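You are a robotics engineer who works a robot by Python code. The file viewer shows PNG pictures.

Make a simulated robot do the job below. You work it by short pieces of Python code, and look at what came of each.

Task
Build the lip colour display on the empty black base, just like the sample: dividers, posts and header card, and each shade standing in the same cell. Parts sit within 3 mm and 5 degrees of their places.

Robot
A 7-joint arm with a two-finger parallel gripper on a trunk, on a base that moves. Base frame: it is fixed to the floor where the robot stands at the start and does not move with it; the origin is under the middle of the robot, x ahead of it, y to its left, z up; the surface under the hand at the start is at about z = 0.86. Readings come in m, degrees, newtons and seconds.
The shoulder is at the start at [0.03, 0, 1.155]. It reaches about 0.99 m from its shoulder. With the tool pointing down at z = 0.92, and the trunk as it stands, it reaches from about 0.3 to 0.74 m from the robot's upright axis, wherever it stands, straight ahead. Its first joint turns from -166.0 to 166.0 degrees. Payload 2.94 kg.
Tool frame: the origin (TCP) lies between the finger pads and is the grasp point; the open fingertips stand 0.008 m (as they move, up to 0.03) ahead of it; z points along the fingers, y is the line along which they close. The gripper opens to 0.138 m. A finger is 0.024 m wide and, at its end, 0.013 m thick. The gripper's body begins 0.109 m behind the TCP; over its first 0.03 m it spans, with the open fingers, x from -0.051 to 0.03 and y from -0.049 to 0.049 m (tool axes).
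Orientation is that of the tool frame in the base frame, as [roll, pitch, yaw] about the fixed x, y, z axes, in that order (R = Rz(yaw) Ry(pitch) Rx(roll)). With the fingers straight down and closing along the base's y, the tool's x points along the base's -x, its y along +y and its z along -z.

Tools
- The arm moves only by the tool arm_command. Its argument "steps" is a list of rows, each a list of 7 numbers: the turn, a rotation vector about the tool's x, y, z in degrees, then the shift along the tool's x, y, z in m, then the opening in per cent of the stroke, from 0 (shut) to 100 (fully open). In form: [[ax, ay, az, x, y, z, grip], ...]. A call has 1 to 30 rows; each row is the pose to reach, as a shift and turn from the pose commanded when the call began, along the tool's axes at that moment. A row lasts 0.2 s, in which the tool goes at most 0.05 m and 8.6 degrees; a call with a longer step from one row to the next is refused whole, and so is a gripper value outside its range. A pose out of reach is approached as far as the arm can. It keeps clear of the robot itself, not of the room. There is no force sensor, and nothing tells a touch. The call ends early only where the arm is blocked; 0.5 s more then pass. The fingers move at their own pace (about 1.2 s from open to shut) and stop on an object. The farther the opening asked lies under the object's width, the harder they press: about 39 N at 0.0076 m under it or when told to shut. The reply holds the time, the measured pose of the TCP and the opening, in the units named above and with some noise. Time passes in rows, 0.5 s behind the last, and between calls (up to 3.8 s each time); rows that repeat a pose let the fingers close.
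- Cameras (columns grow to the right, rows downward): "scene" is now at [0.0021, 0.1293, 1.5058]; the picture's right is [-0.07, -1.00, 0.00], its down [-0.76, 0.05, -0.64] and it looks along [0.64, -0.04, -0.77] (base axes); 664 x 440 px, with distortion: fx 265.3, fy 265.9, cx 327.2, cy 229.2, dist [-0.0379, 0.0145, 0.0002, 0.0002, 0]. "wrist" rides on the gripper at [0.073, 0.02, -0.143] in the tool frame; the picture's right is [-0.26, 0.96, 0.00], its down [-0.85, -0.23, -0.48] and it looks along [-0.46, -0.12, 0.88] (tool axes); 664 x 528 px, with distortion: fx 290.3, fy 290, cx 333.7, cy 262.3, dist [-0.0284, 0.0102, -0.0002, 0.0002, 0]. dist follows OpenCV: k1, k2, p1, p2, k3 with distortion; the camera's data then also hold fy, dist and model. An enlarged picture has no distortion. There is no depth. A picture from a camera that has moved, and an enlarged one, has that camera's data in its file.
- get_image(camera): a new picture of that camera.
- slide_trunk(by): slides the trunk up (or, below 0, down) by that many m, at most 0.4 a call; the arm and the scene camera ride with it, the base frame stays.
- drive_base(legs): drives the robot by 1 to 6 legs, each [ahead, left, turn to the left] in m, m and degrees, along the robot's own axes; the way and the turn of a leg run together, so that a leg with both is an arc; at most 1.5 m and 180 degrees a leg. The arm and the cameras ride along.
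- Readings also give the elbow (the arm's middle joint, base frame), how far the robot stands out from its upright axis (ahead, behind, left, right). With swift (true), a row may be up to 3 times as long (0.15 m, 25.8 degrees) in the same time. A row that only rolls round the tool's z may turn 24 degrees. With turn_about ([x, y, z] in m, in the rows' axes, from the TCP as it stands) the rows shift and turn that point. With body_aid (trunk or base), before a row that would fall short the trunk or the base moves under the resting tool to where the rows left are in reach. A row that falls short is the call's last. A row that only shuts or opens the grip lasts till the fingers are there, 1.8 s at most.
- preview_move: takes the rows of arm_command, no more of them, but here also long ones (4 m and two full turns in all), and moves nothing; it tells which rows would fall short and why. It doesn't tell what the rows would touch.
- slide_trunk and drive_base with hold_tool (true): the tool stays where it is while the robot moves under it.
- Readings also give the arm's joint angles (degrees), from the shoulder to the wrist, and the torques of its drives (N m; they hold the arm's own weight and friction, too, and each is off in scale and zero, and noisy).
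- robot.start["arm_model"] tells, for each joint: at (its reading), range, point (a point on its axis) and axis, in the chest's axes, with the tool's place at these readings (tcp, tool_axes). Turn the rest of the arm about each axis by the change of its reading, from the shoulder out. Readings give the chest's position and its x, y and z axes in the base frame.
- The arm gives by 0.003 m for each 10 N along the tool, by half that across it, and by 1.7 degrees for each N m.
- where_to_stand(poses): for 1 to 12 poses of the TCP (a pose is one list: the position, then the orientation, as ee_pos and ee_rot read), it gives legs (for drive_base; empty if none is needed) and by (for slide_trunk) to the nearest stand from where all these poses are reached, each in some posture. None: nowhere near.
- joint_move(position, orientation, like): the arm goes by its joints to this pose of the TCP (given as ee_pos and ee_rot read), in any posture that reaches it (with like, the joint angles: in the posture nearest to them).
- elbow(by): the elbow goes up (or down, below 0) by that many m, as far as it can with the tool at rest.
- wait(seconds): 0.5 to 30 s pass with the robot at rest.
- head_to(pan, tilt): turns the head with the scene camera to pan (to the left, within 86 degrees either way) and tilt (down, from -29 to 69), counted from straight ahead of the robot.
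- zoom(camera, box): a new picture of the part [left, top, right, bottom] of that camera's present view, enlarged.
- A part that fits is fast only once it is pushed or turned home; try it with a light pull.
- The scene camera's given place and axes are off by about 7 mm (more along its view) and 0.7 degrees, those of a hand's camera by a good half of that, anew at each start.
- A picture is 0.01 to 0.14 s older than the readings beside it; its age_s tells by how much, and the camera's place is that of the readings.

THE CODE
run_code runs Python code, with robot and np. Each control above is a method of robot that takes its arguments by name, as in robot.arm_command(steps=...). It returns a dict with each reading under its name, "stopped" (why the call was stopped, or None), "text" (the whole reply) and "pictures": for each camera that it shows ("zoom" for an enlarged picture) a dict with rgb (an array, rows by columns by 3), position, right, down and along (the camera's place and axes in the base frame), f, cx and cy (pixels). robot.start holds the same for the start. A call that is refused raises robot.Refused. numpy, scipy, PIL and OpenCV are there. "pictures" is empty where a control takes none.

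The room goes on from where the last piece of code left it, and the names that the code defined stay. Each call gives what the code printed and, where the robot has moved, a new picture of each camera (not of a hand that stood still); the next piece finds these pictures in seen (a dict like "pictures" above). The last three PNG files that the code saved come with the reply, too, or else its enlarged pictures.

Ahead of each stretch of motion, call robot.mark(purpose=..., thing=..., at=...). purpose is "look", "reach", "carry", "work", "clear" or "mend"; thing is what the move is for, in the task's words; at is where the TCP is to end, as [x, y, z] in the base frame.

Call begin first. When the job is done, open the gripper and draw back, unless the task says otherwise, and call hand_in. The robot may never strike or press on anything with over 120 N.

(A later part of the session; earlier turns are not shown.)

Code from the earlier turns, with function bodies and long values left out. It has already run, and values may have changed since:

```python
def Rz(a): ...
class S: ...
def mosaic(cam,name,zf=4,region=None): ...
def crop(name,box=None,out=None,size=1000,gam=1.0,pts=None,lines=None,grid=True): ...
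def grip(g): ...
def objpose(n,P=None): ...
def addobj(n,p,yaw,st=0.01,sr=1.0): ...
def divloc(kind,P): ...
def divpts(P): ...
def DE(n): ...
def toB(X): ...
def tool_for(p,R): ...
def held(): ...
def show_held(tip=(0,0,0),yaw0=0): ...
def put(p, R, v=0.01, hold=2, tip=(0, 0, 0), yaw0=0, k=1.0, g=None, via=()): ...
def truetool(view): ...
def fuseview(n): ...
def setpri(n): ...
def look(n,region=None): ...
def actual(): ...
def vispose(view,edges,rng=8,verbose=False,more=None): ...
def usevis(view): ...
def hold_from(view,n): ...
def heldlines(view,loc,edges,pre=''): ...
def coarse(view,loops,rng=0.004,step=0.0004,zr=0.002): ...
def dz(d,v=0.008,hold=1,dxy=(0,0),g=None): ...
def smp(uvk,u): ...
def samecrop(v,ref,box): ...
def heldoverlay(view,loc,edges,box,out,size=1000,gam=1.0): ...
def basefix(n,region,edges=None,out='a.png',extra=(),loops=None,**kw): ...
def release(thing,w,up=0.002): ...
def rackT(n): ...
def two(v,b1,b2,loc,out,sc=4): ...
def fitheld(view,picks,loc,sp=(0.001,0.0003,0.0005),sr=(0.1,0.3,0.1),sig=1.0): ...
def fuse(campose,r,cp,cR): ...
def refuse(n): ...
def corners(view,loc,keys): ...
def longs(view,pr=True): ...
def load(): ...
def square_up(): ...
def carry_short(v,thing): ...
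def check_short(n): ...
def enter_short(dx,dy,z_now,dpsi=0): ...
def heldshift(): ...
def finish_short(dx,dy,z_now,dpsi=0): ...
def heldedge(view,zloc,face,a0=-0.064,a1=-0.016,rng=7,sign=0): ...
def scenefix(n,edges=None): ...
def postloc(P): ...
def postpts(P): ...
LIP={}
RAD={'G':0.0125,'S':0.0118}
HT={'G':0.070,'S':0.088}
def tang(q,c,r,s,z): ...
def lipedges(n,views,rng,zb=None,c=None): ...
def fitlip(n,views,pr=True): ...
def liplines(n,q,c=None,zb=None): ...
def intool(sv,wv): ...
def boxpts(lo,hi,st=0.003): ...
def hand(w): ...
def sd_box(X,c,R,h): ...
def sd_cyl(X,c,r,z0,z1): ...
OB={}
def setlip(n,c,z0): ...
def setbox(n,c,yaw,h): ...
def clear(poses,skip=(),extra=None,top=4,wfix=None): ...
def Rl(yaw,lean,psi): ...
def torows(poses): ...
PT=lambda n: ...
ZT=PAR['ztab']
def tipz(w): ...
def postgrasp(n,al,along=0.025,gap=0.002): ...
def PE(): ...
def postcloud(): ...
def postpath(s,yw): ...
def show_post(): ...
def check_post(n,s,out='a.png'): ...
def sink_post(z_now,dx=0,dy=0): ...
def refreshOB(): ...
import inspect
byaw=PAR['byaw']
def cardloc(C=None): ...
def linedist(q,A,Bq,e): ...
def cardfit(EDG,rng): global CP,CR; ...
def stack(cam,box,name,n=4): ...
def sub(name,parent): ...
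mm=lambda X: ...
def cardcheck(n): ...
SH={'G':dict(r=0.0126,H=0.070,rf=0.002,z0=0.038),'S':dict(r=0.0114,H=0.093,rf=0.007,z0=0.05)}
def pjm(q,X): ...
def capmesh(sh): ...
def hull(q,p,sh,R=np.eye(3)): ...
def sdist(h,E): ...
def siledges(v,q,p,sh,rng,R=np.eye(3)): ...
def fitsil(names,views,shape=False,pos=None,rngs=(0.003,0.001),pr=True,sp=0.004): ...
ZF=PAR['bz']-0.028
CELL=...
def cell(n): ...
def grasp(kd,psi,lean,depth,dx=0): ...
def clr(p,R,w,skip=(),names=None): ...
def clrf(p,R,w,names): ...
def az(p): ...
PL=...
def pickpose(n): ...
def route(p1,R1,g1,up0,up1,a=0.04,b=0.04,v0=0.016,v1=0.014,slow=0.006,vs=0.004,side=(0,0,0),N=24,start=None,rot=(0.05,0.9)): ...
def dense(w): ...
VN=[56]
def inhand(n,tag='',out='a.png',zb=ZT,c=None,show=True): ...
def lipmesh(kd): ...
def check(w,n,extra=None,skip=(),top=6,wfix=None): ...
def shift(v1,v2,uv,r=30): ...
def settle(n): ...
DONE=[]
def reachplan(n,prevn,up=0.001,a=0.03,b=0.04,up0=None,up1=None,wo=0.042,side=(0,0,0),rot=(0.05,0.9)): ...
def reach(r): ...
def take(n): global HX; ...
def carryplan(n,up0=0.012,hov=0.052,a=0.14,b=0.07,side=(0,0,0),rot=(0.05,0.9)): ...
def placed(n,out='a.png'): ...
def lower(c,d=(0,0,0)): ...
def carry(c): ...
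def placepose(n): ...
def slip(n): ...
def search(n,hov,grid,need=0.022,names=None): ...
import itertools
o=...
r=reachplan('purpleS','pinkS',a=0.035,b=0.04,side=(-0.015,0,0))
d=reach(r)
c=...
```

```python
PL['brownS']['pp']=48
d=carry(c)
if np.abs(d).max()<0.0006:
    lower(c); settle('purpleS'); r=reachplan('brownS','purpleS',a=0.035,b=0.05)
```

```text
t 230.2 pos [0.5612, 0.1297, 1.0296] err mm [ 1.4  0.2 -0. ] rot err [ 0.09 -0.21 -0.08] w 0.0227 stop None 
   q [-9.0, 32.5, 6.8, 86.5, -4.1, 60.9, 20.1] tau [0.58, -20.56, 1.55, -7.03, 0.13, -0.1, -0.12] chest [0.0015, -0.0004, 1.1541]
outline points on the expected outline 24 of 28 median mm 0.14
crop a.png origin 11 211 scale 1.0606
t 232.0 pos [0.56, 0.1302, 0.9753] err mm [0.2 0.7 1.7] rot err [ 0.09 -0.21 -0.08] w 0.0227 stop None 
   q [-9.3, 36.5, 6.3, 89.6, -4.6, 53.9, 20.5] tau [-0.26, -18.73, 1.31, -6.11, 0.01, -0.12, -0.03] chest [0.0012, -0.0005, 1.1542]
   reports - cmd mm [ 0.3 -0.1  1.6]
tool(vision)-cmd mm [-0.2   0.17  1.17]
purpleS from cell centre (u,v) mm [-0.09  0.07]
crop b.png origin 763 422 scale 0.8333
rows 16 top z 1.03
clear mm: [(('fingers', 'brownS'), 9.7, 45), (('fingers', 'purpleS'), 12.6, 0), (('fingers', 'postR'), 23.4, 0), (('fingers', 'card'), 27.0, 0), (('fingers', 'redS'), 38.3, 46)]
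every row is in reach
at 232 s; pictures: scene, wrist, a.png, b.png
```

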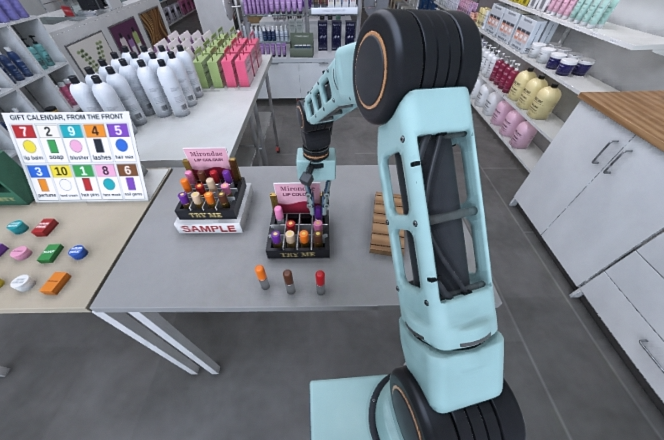

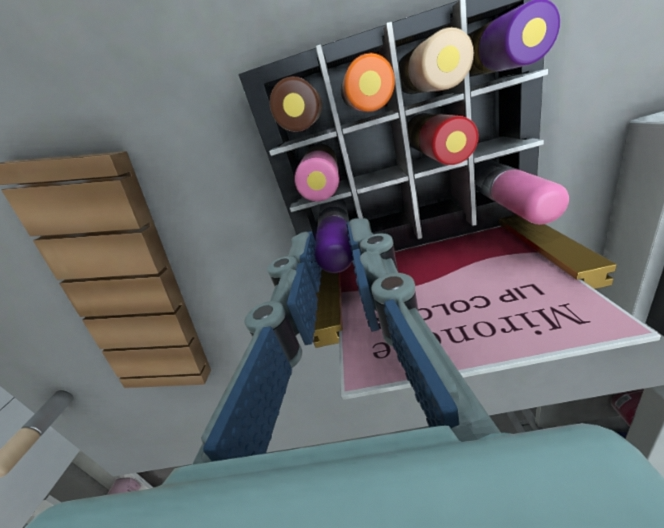

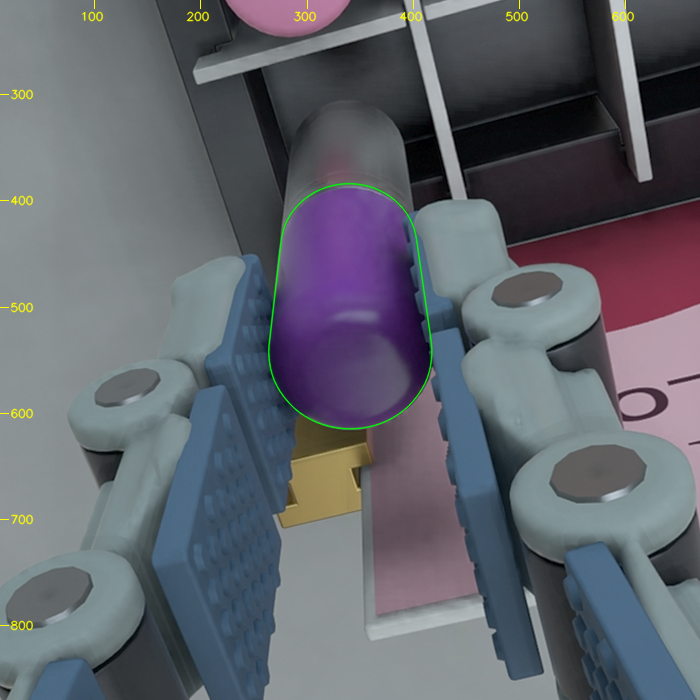

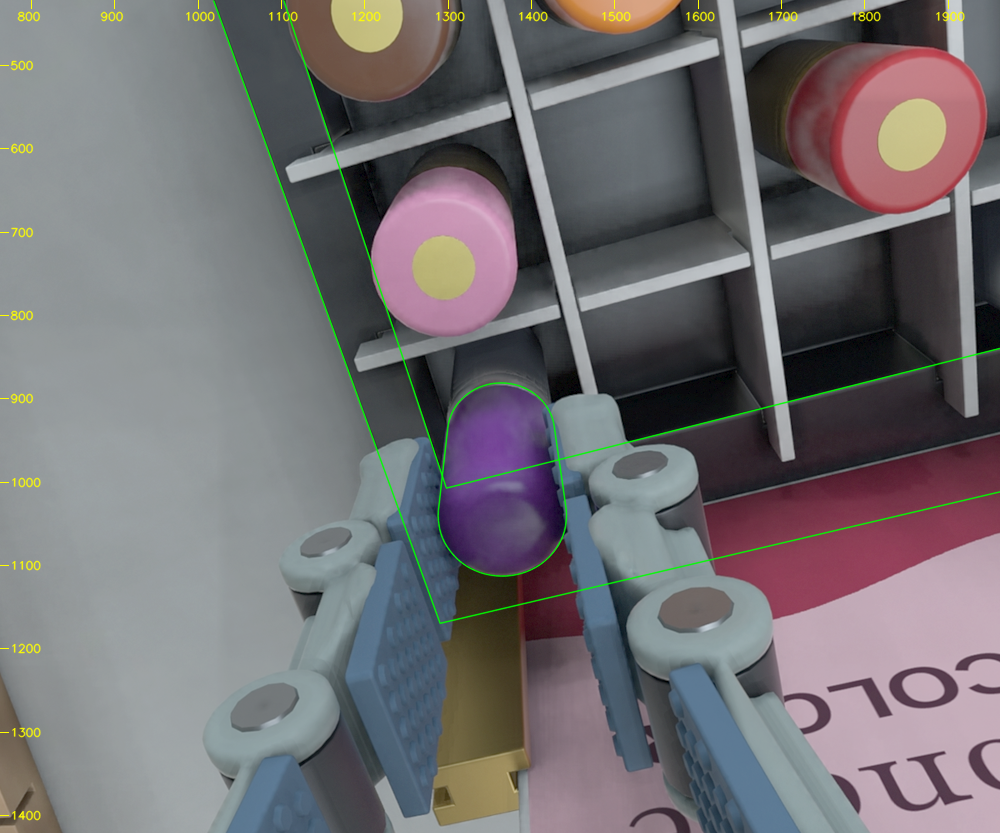

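```python
v='w%d'%(VN[0]-1); ACT={}
for n in DONE:
    pos,_=fitsil([n],[v],pos={n:cell(n)},rngs=(0.002,0.001,0.0008),pr=False); ACT[n]=pos[n]; print(n,(toB(pos[n])[:2]*1000-CELL[n]).round(2),end='; '); setlip(n,pos[n],ZF)
print()
def sd_lip(X,c,kd,z0):
    s=SH[kd]; d=np.c_[np.linalg.norm(X[:,:2]-c[:2],axis=1)-(s['r']-s['rf']),np.abs(X[:,2]-z0-s['H']/2)-(s['H']/2-s['rf'])]
    return np.linalg.norm(np.maximum(d,0),axis=1)+np.minimum(d.max(1),0)-s['rf']
def best(n,psis,leans,depths,dxs,extra={}):
    kd=n[-1]; fs={k:OB[k] for k in ['card','postL','postR','L0','L1']+DONE}; fs.update(extra); res=[]; F=hand(2*RAD[kd]+0.006)['fingers']
    for psi,lean,depth,dx in itertools.product(psis,leans,depths,dxs):
        o,R=grasp(kd,psi+byaw,lean,depth,dx); W0=cell(n)+o+F@R.T; W=np.vstack([W0+[0,0,h] for h in (-0.0005,0.01)]); W=W[W[:,2]<1.05]
        d=sorted((round(float(f(W).min())*1000,1),k) for k,f in fs.items()); res.append((d[0],d[1],psi,lean,depth,dx))
    res.sort(reverse=True); print(n,*res[:6],sep='\n  ')
best('brownS',[42,45,48,52],[4,8,12],[.017,.019],[-.003,-.0015,0])
best('redS',[42,45,48],[2,5,8],[.017,.019],[-.001,0,.001],extra={'brownS':lambda X:sd_cyl(X,cell('brownS'),RAD['S'],ZF,ZF+HT['S'])})
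```

```text
redG [-0.53  0.88]; pinkG [-0.18  0.46]; brownG [-0.97  0.31]; nudeG [-0.12  0.18]; orangeG [-0.12  0.97]; purpleG [-0.22  0.37]; pinkS [ 0.37 -0.84]; purpleS [-0.09  0.07]; 
brownS
  ((5.6, 'pinkS'), (6.1, 'card'), 45, 4, 0.017, -0.0015)
  ((5.6, 'pinkS'), (5.9, 'redG'), 42, 4, 0.017, -0.003)
  ((5.5, 'redG'), (7.1, 'pinkS'), 45, 4, 0.017, -0.003)
  ((5.3, 'redG'), (6.2, 'card'), 48, 4, 0.017, -0.003)
  ((5.2, 'card'), (5.6, 'redG'), 48, 4, 0.017, -0.0015)
  ((5.1, 'pinkS'), (5.7, 'redG'), 45, 8, 0.017, -0.0015)
redS
  ((5.0, 'purpleS'), (5.4, 'brownS'), 48, 8, 0.017, 0)
  ((4.8, 'purpleS'), (5.2, 'brownS'), 48, 8, 0.019, 0)
  ((4.6, 'purpleS'), (5.2, 'card'), 48, 5, 0.017, -0.001)
  ((4.6, 'card'), (5.6, 'purpleS'), 48, 5, 0.017, 0)
  ((4.5, 'purpleS'), (5.2, 'card'), 48, 5, 0.019, -0.001)
  ((4.5, 'card'), (5.5, 'purpleS'), 48, 5, 0.019, 0)
at 232 s; pictures: none, as the robot has not moved
```

```python
PL['brownS'].update(psi=45,lean=5,depth=.018,dx=-.002); PL['redS'].update(psi=47.5,lean=7.5,depth=.019,dx=0,pp=42)
r=reachplan('brownS','purpleS',a=0.035,b=0.05)
d=reach(r)
if np.abs(d).max()<0.0016:
    take('brownS'); c=carryplan('brownS',up0=0.03,a=0.125,b=0.06,hov=0.085,side=(0,0,0))
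```

```text
rows 16 top z 1.03
clear mm: [(('fingers', 'brownS'), 9.7, 44), (('fingers', 'purpleS'), 12.9, 0), (('fingers', 'postR'), 23.7, 0), (('fingers', 'card'), 27.4, 0), (('fingers', 'redS'), 39.5, 45)]
every row is in reach
t 232.8 pos [0.5598, 0.1303, 0.9752] err mm [-0.   0.8  0.6] rot err [ 0.09 -0.21 -0.08] w 0.0282 stop None 
   q [-9.3, 36.4, 6.3, 89.7, -4.6, 53.9, 20.5] tau [0.19, -20.28, 1.55, -6.71, 0.03, -0.17, -0.07] chest [0.0014, -0.0004, 1.1541]
t 236.5 pos [0.3491, 0.2142, 0.9656] err mm [0.3 1.  1. ] rot err [ 0.14  0.01 -0.19] w 0.0412 stop None 
   q [-14.0, 15.3, 20.7, 128.6, -7.6, 32.3, -7.8] tau [0.27, -12.9, 1.94, -5.24, 0.05, -0.24, -0.05] chest [0.0014, -0.0004, 1.1541]
brownS [0.3514 0.2166 0.86  ] moved [0.  0.5] [('w87', 27, 0.03)]
open w87 tool-cmd [0.5 0.5 0.1] lipstick from TCP (ahead, left, up) mm [   3.52    0.46 -104.81]
crop a.png origin 87 279 scale 1.3462
planned [   3.83    0.   -104.68]
t 237.3 pos [0.3491, 0.2141, 0.9656] err mm [0.3 0.9 1. ] rot err [ 0.14  0.01 -0.19] w 0.0228 stop None 
   q [-14.0, 15.3, 20.7, 128.6, -7.6, 32.3, -7.8] tau [0.06, -12.1, 1.69, -5.27, 0.03, -0.27, -0.05] chest [0.0014, -0.0004, 1.1541]
brownS [0.3526 0.2153 0.86  ] moved [ 1.2 -0.7] [('w88', 27, 0.29)]
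held w88 tool-cmd [0.5 0.4 0.1] lipstick from TCP (ahead, left, up) mm [   3.42   -1.26 -104.81]
rows 14 top z 1.1
clear mm: [(('fingers', 'card'), 15.2, 53), (('held', 'pinkS'), 16.8, 53), (('held', 'redG'), 19.6, 53), (('held', 'card'), 27.7, 53), (('held', 'S1'), 40.2, 53)]
every row is in reach
at 237 s; pictures: scene, wrist, a.png
```

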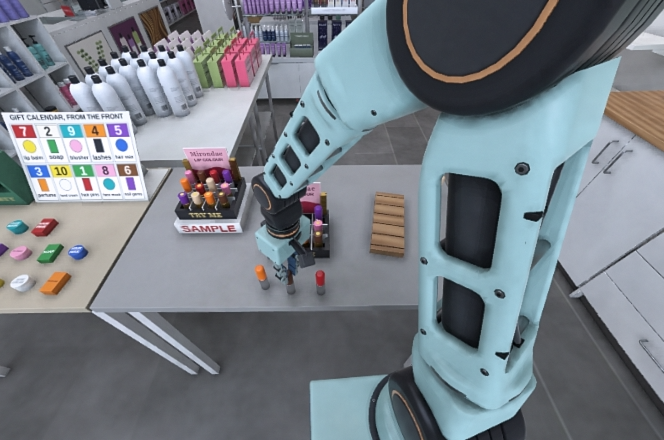

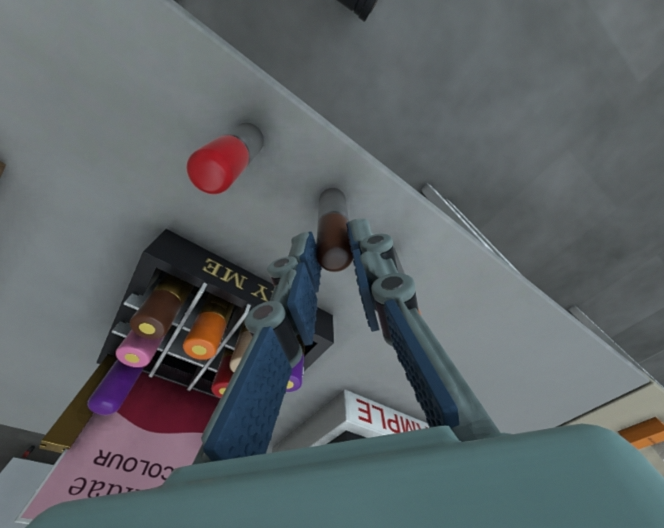

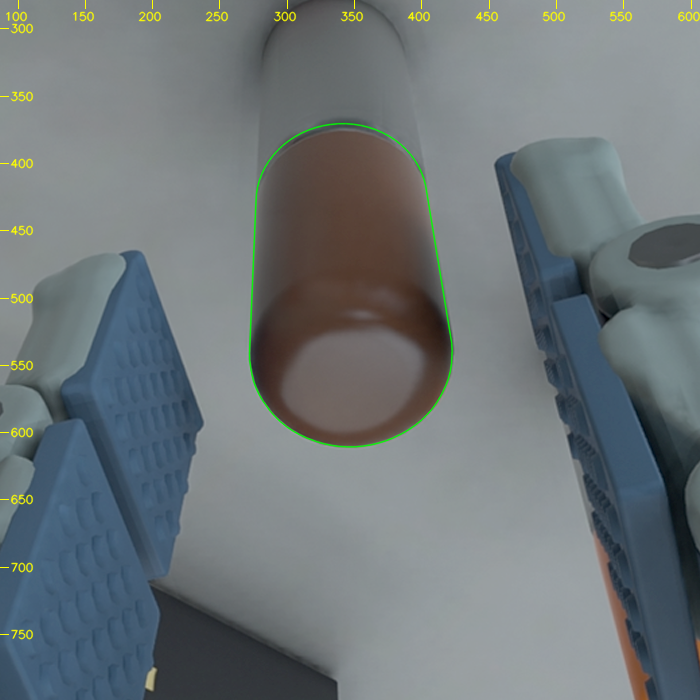

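```python
S.off[1]=0; S.off[0]=0.0035; HX=(Rz(PL['brownS']['pp'])@S.off+lipmesh('S'))@S.R
print(slip('brownS'))
look('wB',region=(120,60,300,240)); pos,_=fitsil(['redS'],['wB','w52'],rngs=(0.003,0.0015,0.001)); LIP['redS'][:2]=pos['redS'][:2]; setlip('redS',LIP['redS'],ZT)
c=carryplan('brownS',up0=0.03,a=0.115,b=0.05,hov=0.085,side=(0,0,0))
print(clr(c['p2'],c['R2'],0.0287),clr(c['p2']+[0,0,0.01],c['R2'],0.0287))
```

```text
outline points on the expected outline 18 of 21 median mm 0.08
crop a.png origin 14 210 scale 1.0606
[0.]
redS [0.3432 0.1357 0.86  ] moved [0.1 0.1] [('wB', 55, 0.49), ('w52', 85, 0.09)]
rows 14 top z 1.093
clear mm: [(('fingers', 'card'), 14.4, 51), (('held', 'pinkS'), 16.8, 51), (('held', 'redG'), 19.6, 51), (('held', 'card'), 27.7, 51), (('held', 'S1'), 40.2, 51)]
every row is in reach
(np.float64(0.004321311517807587), ('fingers', 'redG')) (np.float64(0.005757408673927154), ('fingers', 'pinkS'))
at 237 s; pictures: scene, wrist, a.png
```

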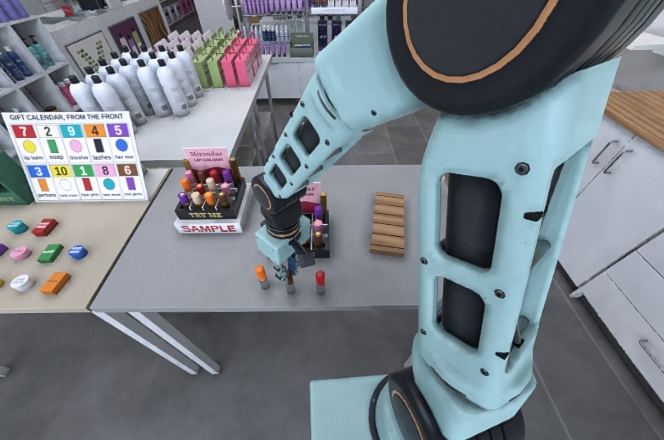

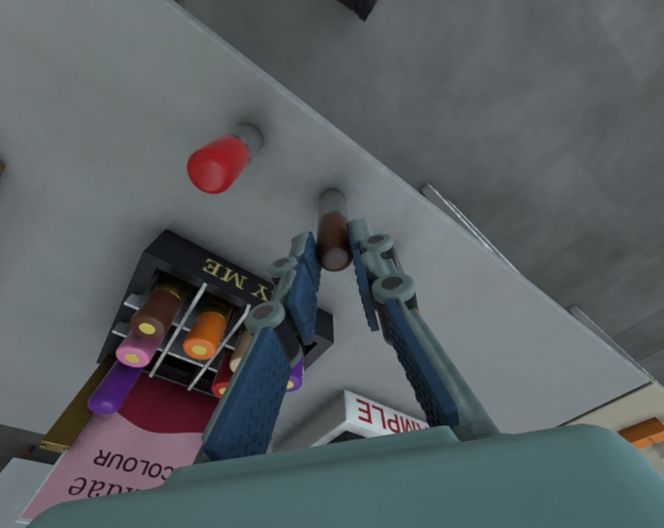

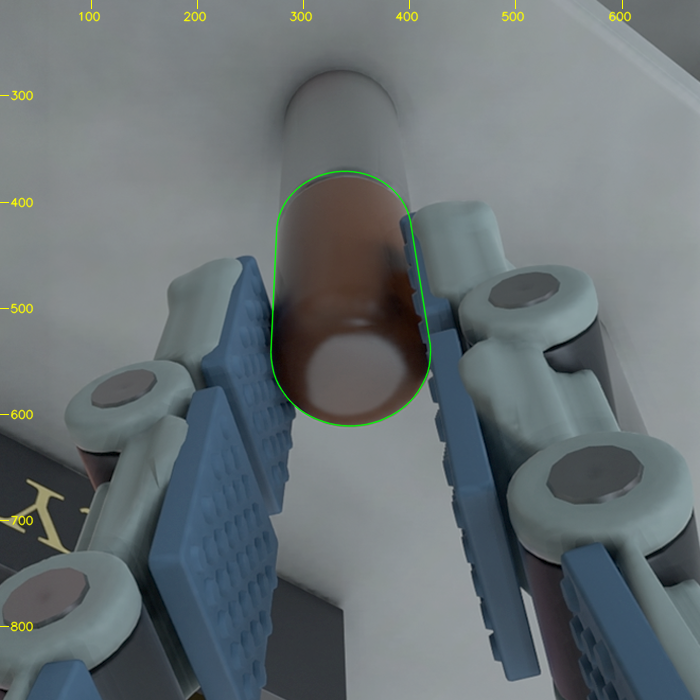

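```python
def take(n):
    global HX
    kd=n[-1]; o1=S.oopen.copy(); grip(0); o2,p,v=inhand(n,'held',show=False)
    if abs(o2[1])>0.0005 or abs(o2[0]-o1[0])>0.0006: print('using the open-hand fit'); o2=o1; 
    o2[1]=0; S.off=o2.copy(); S.zpick=S.p[2]; S.vheld=v
    HX=(Rz(PL[n]['pp'])@o2+lipmesh(kd))@S.R
    OB.pop(n,None); return o2
exec(inspect.getsource(reach).replace("o2,p,v=inhand(n,'open');","o2,p,v=inhand(n,'open'); S.oopen=o2.copy();"))
d=carry(c)
if np.abs(d).max()<0.0006:
    lower(c); settle('brownS'); r=reachplan('redS','brownS',up0=0.03,a=0.035,b=0.05,rot=(0.2,0.9))
```

```text
t 241.2 pos [0.5609, 0.2073, 1.0578] err mm [-1.3  0.3 -0.6] rot err [-0.   -0.    0.32] w 0.0228 stop None 
   q [-7.5, 32.5, 18.8, 83.2, -9.6, 61.3, -14.5] tau [0.1, -19.29, 2.61, -7.63, 0.03, -0.36, -0.05] chest [0.0014, -0.0004, 1.1545]
outline points on the expected outline 19 of 24 median mm 0.06
crop a.png origin 14 210 scale 1.0606
t 243.5 pos [0.5618, 0.2066, 0.9783] err mm [-0.4 -0.4  0.9] rot err [ 0.07 -0.07  0.32] w 0.0228 stop None 
   q [-8.4, 37.9, 17.3, 88.3, -11.3, 50.9, -13.4] tau [0.49, -18.94, 2.63, -6.08, 0.05, -0.28, -0.08] chest [0.0012, -0.0005, 1.1546]
   reports - cmd mm [-0.3 -0.   1.2]
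tool(vision)-cmd mm [-0.18 -0.3   1.19]
brownS from cell centre (u,v) mm [ 0.21 -0.1 ]
crop b.png origin 762 404 scale 0.8333
rows 14 top z 1.032
clear mm: [(('fingers', 'card'), 8.1, 0), (('fingers', 'redS'), 9.7, 45), (('fingers', 'brownS'), 16.7, 0), (('fingers', 'pinkS'), 19.0, 0), (('fingers', 'redG'), 39.1, 0)]
every row is in reach
at 244 s; pictures: scene, wrist, a.png, b.png
```

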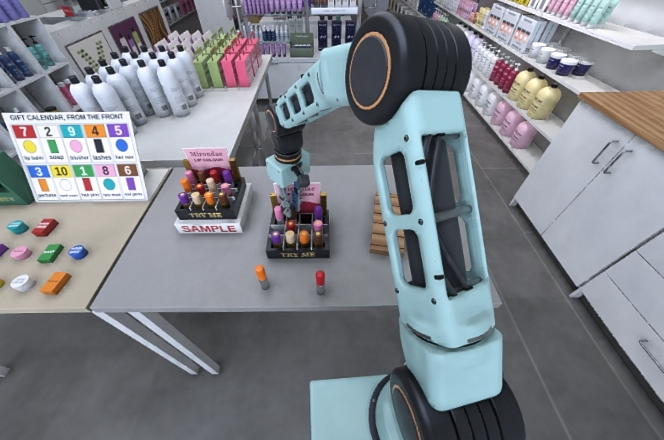

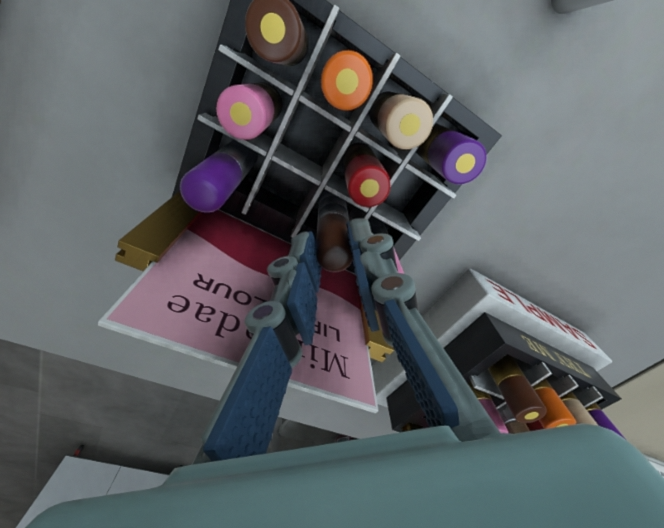

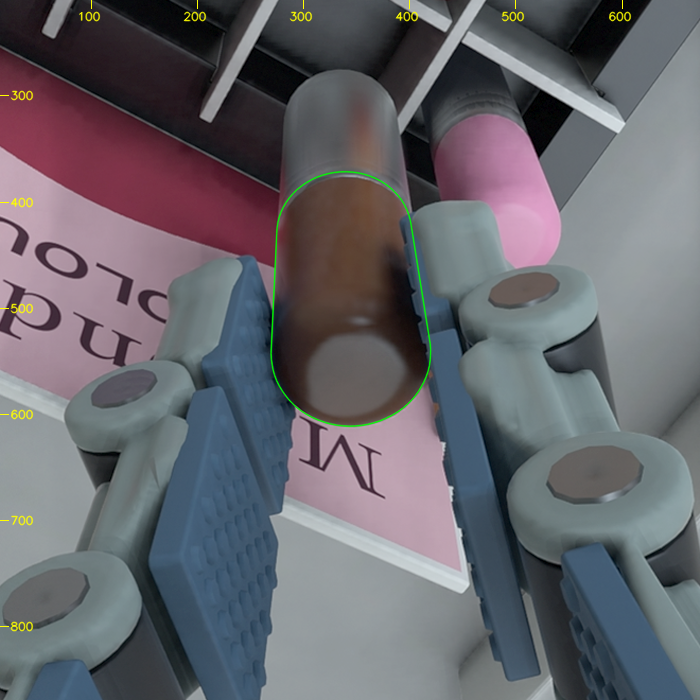

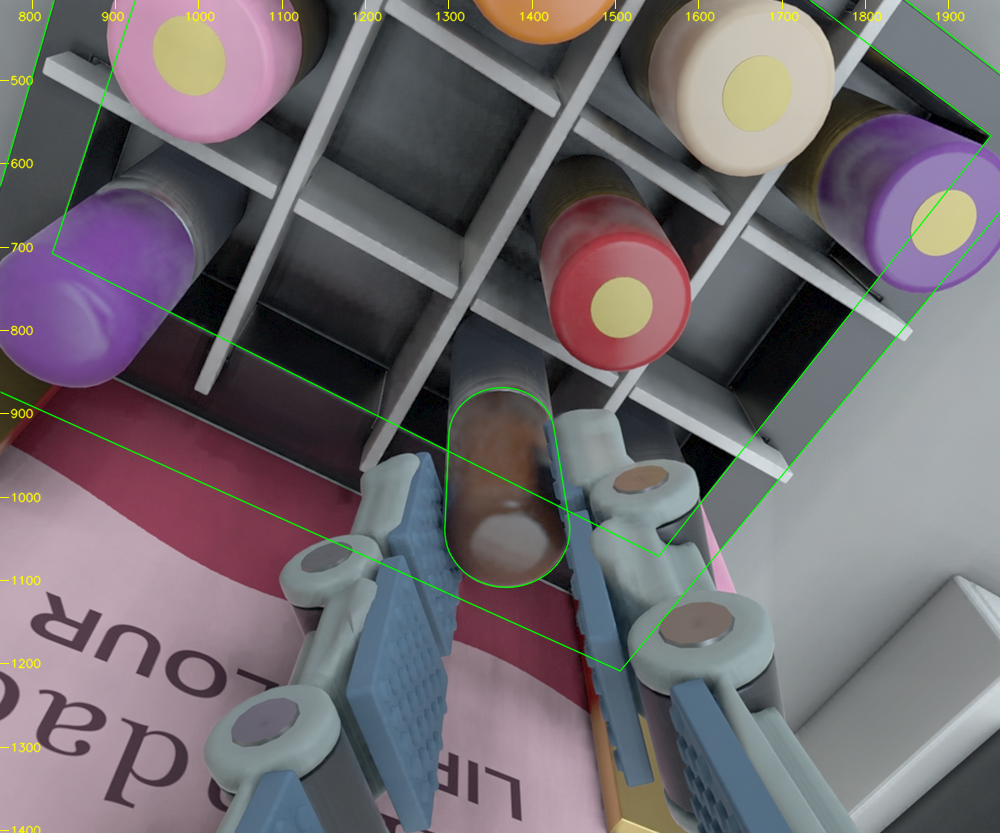

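```python
d=reach(r)
if np.abs(d).max()<0.0016:
    take('redS'); c=carryplan('redS',up0=0.03,a=0.115,b=0.05,hov=0.085,side=(0,0,0))
    print(clr(c['p2'],c['R2'],0.0287),clr(c['p2']+[0,0,0.01],c['R2'],0.0287))
mosaic('scene','tmp',zf=6,region=(245,170,355,263)); crop('tmp',out='b.png',size=900,gam=.8);
```

```text
t 244.3 pos [0.5616, 0.2064, 0.9781] err mm [-0.6 -0.6 -0.3] rot err [ 0.07 -0.07  0.02] w 0.0283 stop None 
   q [-8.5, 37.8, 17.2, 88.4, -11.3, 50.9, -13.1] tau [0.31, -20.11, 3.03, -6.9, 0.03, -0.22, -0.11] chest [0.0014, -0.0004, 1.1545]
t 247.6 pos [0.3414, 0.135, 0.9636] err mm [ 0.2  1.1 -0.2] rot err [0.01 0.14 0.11] w 0.0412 stop None 
   q [-1.2, 8.6, 21.1, 138.5, -1.2, 26.5, -19.2] tau [0.22, -10.43, 1.33, -4.97, 0.11, -0.29, -0.08] chest [0.0014, -0.0004, 1.1545]
redS [0.344  0.1357 0.86  ] moved [ 0.9 -0. ] [('w92', 59, 0.07)]
open w92 tool-cmd [0.6 0.2 0.1] lipstick from TCP (ahead, left, up) mm [   2.75   -0.33 -103.94]
crop a.png origin 80 275 scale 1.3462
planned [   2.69   -0.   -103.81]
t 248.4 pos [0.3414, 0.1349, 0.9636] err mm [ 0.2  1.  -0.2] rot err [0.01 0.14 0.11] w 0.0227 stop None 
   q [-1.2, 8.6, 21.1, 138.5, -1.2, 26.5, -19.2] tau [0.07, -9.77, 1.35, -5.17, 0.07, -0.37, -0.07] chest [0.0014, -0.0004, 1.1545]
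redS [0.3439 0.1359 0.86  ] moved [0.7 0.2] [('w93', 41, 0.08)]
held w93 tool-cmd [0.6 0.1 0.2] lipstick from TCP (ahead, left, up) mm [   2.82   -0.03 -103.97]
rows 14 top z 1.092
clear mm: [(('fingers', 'card'), 12.7, 52), (('held', 'purpleS'), 16.5, 49), (('held', 'brownS'), 17.7, 52), (('held', 'card'), 27.8, 52), (('held', 'pinkG'), 34.0, 52)]
every row is in reach
(np.float64(0.004277346122477894), ('fingers', 'purpleS')) (np.float64(0.005381181214018654), ('fingers', 'brownS'))
crop b.png origin 0 0 scale 1.3493
at 248 s; pictures: scene, wrist, a.png, b.png
```

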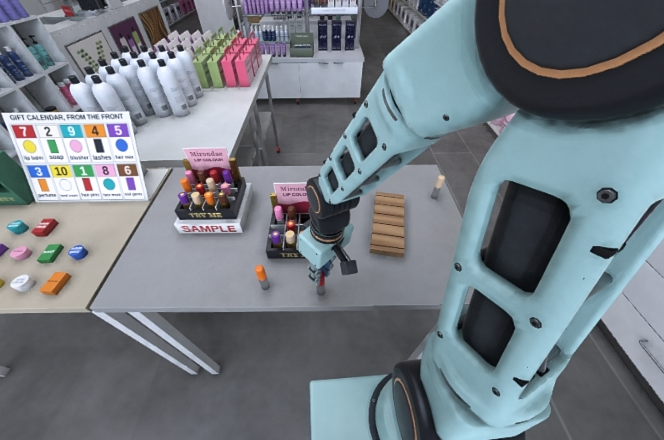

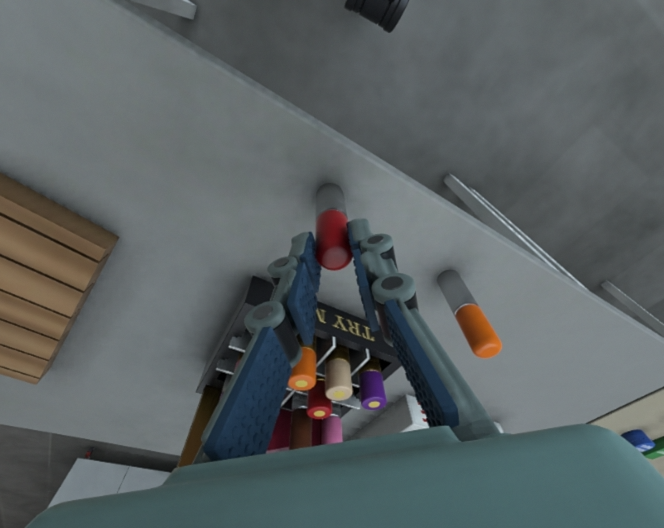

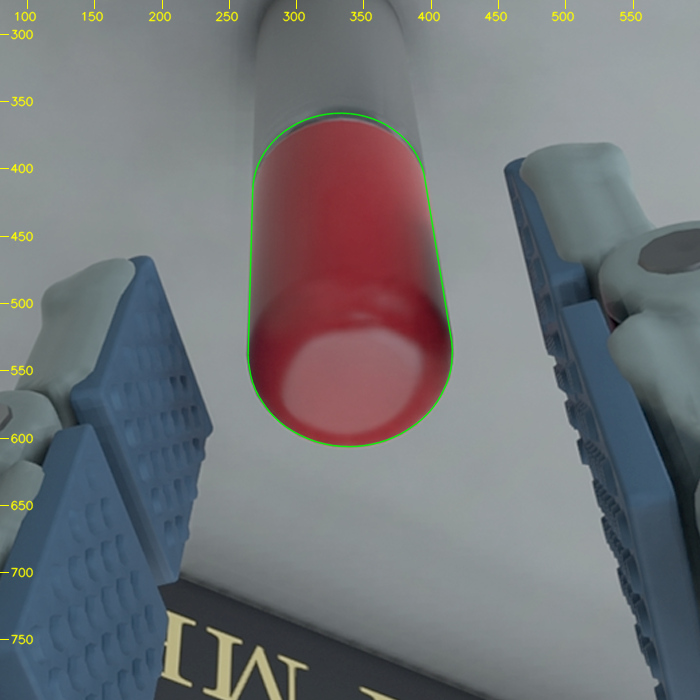

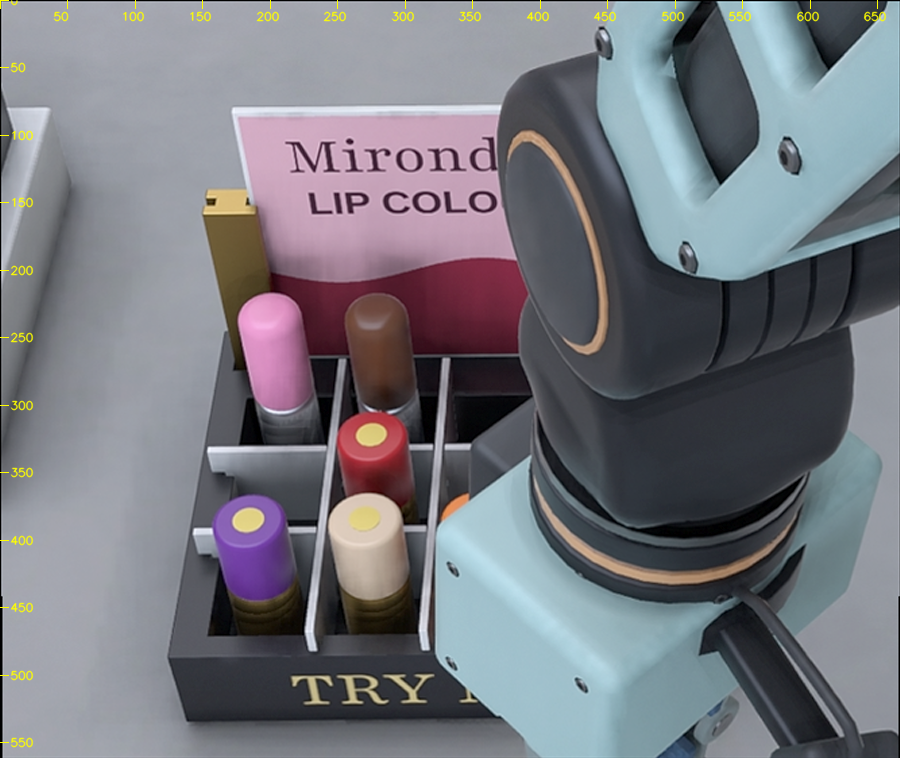

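```python
PL['orangeS'].update(pp=32,psi=10)
d=carry(c)
if np.abs(d).max()<0.0006:
    lower(c); settle('redS'); r=reachplan('orangeS','redS',up0=0.03,a=0.035,b=0.05,rot=(0.2,0.9))
```

```text
t 253.2 pos [0.5605, 0.169, 1.0571] err mm [ 0.   1.6 -0.4] rot err [-0.   -0.   -0.08] w 0.0227 stop None 
   q [18.7, 36.8, 50.8, 89.5, -29.1, 60.7, -6.5] tau [0.31, -18.31, 5.68, -6.47, 0.01, -0.45, -0.04] chest [0.0015, -0.0004, 1.1545]
outline points on the expected outline 28 of 36 median mm 0.12
crop a.png origin 12 205 scale 1.0606
t 255.5 pos [0.5608, 0.167, 0.9772] err mm [ 0.3 -0.4  0.7] rot err [-0.   -0.   -0.08] w 0.0227 stop None 
   q [15.8, 41.9, 45.4, 94.4, -33.5, 50.9, -3.6] tau [0.3, -17.77, 5.82, -5.54, 0.09, -0.36, -0.1] chest [0.0013, -0.0005, 1.1545]
   reports - cmd mm [-0.4 -0.4  0.3]
tool(vision)-cmd mm [-0.3   0.05  0.8 ]
redS from cell centre (u,v) mm [-0.1 -0.2]
crop b.png origin 756 390 scale 0.8333
rows 14 top z 1.031
clear mm: [(('fingers', 'card'), 6.9, 0), (('fingers', 'orangeS'), 9.6, 43), (('fingers', 'redS'), 15.1, 0), (('fingers', 'purpleS'), 15.6, 0), (('fingers', 'brownS'), 18.1, 0)]
every row is in reach
at 256 s; pictures: scene, wrist, a.png, b.png
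```

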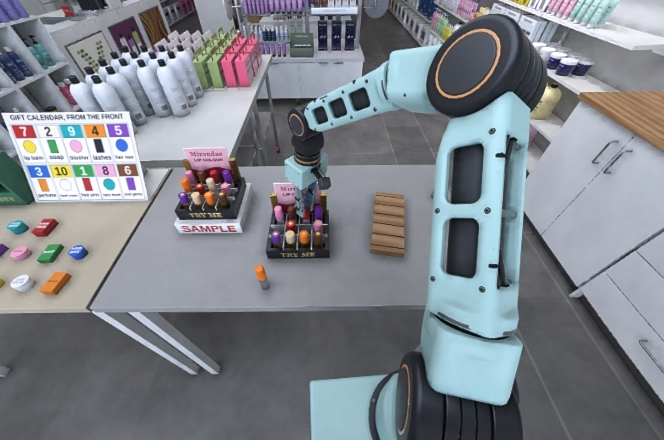

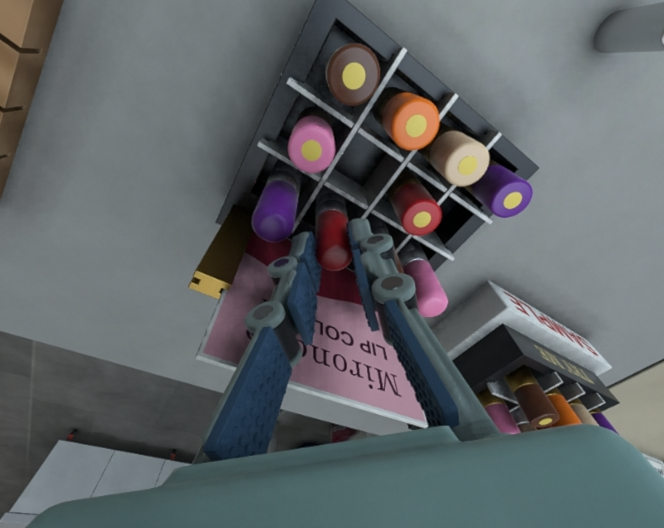

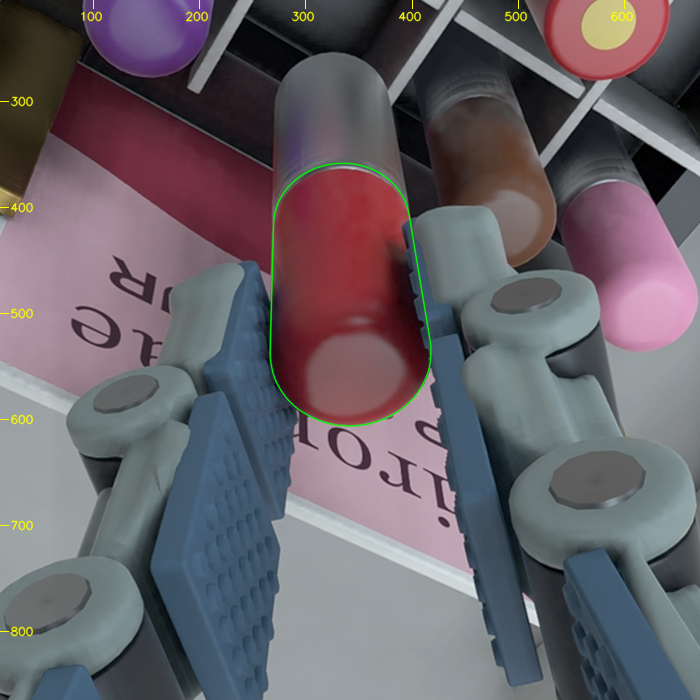

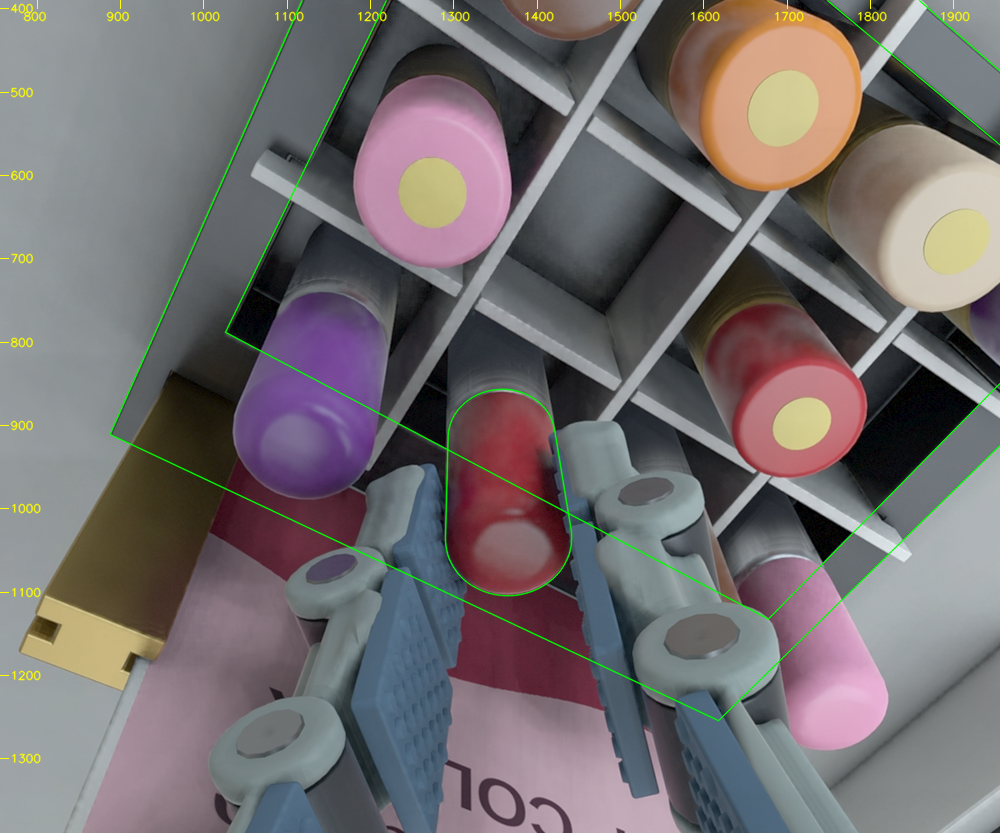

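```python
d=reach(r)
if np.abs(d).max()<0.0016:
    take('orangeS'); c=carryplan('orangeS',up0=0.03,a=0.11,b=0.05,hov=0.08,side=(0,0,0))
    print(clr(c['p2'],c['R2'],0.0287),clr(c['p2']+[0,0,0.01],c['R2'],0.0287))
```

```text
t 256.3 pos [0.5607, 0.1669, 0.977] err mm [ 0.2 -0.5 -0.5] rot err [-0.   -0.   -0.08] w 0.0285 stop None 
   q [15.8, 41.9, 45.5, 94.5, -33.4, 50.8, -3.6] tau [-0.07, -18.1, 5.84, -6.26, 0.02, -0.33, -0.07] chest [0.0014, -0.0004, 1.1545]
t 259.7 pos [0.3692, 0.2885, 0.9657] err mm [-0.6  1.8  0.8] rot err [ 0.01  0.36 -0.  ] w 0.0415 stop None 
   q [-4.0, 31.9, 45.1, 112.1, -29.8, 48.4, 33.3] tau [-0.01, -15.33, 4.7, -5.22, 0.06, -0.2, -0.03] chest [0.0014, -0.0004, 1.1545]
orangeS [0.3695 0.2869 0.86  ] moved [-0.3  0.2] [('w96', 53, 0.03)]
open w96 tool-cmd [0.  0.6 0.2] lipstick from TCP (ahead, left, up) mm [  -0.53   -0.21 -105.07]
crop a.png origin 79 266 scale 1.3462
planned [   0.     0.  -104.9]
t 260.7 pos [0.3692, 0.2886, 0.9657] err mm [-0.6  1.9  0.8] rot err [ 0.01  0.36 -0.  ] w 0.0228 stop None 
   q [-4.0, 31.9, 45.1, 112.1, -29.8, 48.4, 33.3] tau [0.17, -14.9, 4.58, -5.47, 0.05, -0.12, -0.07] chest [0.0014, -0.0004, 1.1545]
orangeS [0.3694 0.2871 0.86  ] moved [-0.4  0.4] [('w97', 36, 0.09)]
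held w97 tool-cmd [0.  0.7 0.2] lipstick from TCP (ahead, left, up) mm [  -0.47   -0.   -105.07]
rows 13 top z 1.089
clear mm: [(('held', 'redG'), 15.9, 43), (('held', 'purpleG'), 17.3, 43), (('held', 'pinkS'), 17.8, 43), (('held', 'nudeG'), 33.0, 43), (('held', 'brownS'), 33.8, 43)]
every row is in reach
(np.float64(0.004617500000000108), ('fingers', 'redG')) (np.float64(0.014617500000000117), ('fingers', 'redG'))
at 261 s; pictures: scene, wrist, a.png
```

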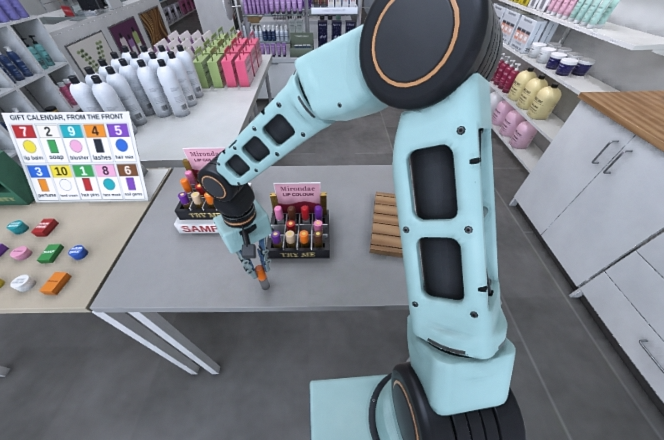

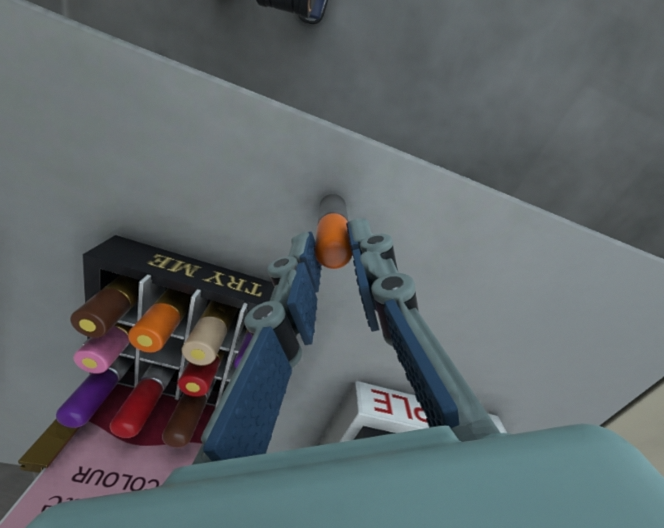

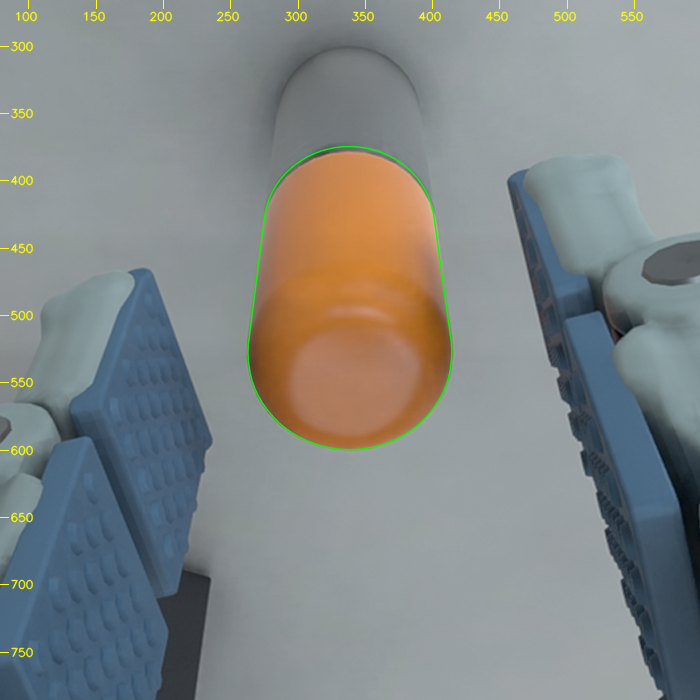

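```python
d=carry(c)
if np.abs(d).max()<0.0006:
    lower(c); settle('orangeS'); r=reachplan('nudeS','orangeS',up0=0.03,a=0.04,b=0.04,side=(-0.03,0,0))
```

```text
t 264.4 pos [0.5279, 0.2511, 1.0539] err mm [ 0.3 -0.5  0.3] rot err [-0.2  -0.02 -0.18] w 0.0228 stop None 
   q [-0.8, 38.7, 40.8, 81.2, -25.9, 69.7, 37.9] tau [0.23, -19.54, 5.24, -7.03, -0.02, -0.06, -0.06] chest [0.0003, 0.0003, 1.155]
outline points on the expected outline 31 of 41 median mm 0.21
crop a.png origin 10 196 scale 1.0606
t 266.7 pos [0.5283, 0.2522, 0.979] err mm [0.7 0.6 1.4] rot err [-0.2  -0.02 -0.18] w 0.0228 stop None 
   q [-2.4, 43.4, 37.3, 85.9, -28.6, 60.6, 39.9] tau [0.05, -18.96, 4.85, -5.57, 0.1, -0.19, -0.07] chest [0.0, 0.0004, 1.1551]
   reports - cmd mm [0.3 0.5 1.3]
tool(vision)-cmd mm [ 0.08 -0.12  1.15]
orangeS from cell centre (u,v) mm [ 0.45 -0.35]
crop b.png origin 765 409 scale 0.8333
rows 22 top z 1.031
clear mm: [(('fingers', 'nudeS'), 9.7, 101), (('fingers', 'orangeS'), 16.1, 0), (('fingers', 'brownS'), 21.8, 0), (('fingers', 'pinkS'), 23.8, 0), (('fingers', 'redS'), 29.1, 8)]
every row is in reach
at 267 s; pictures: scene, wrist, a.png, b.png
```

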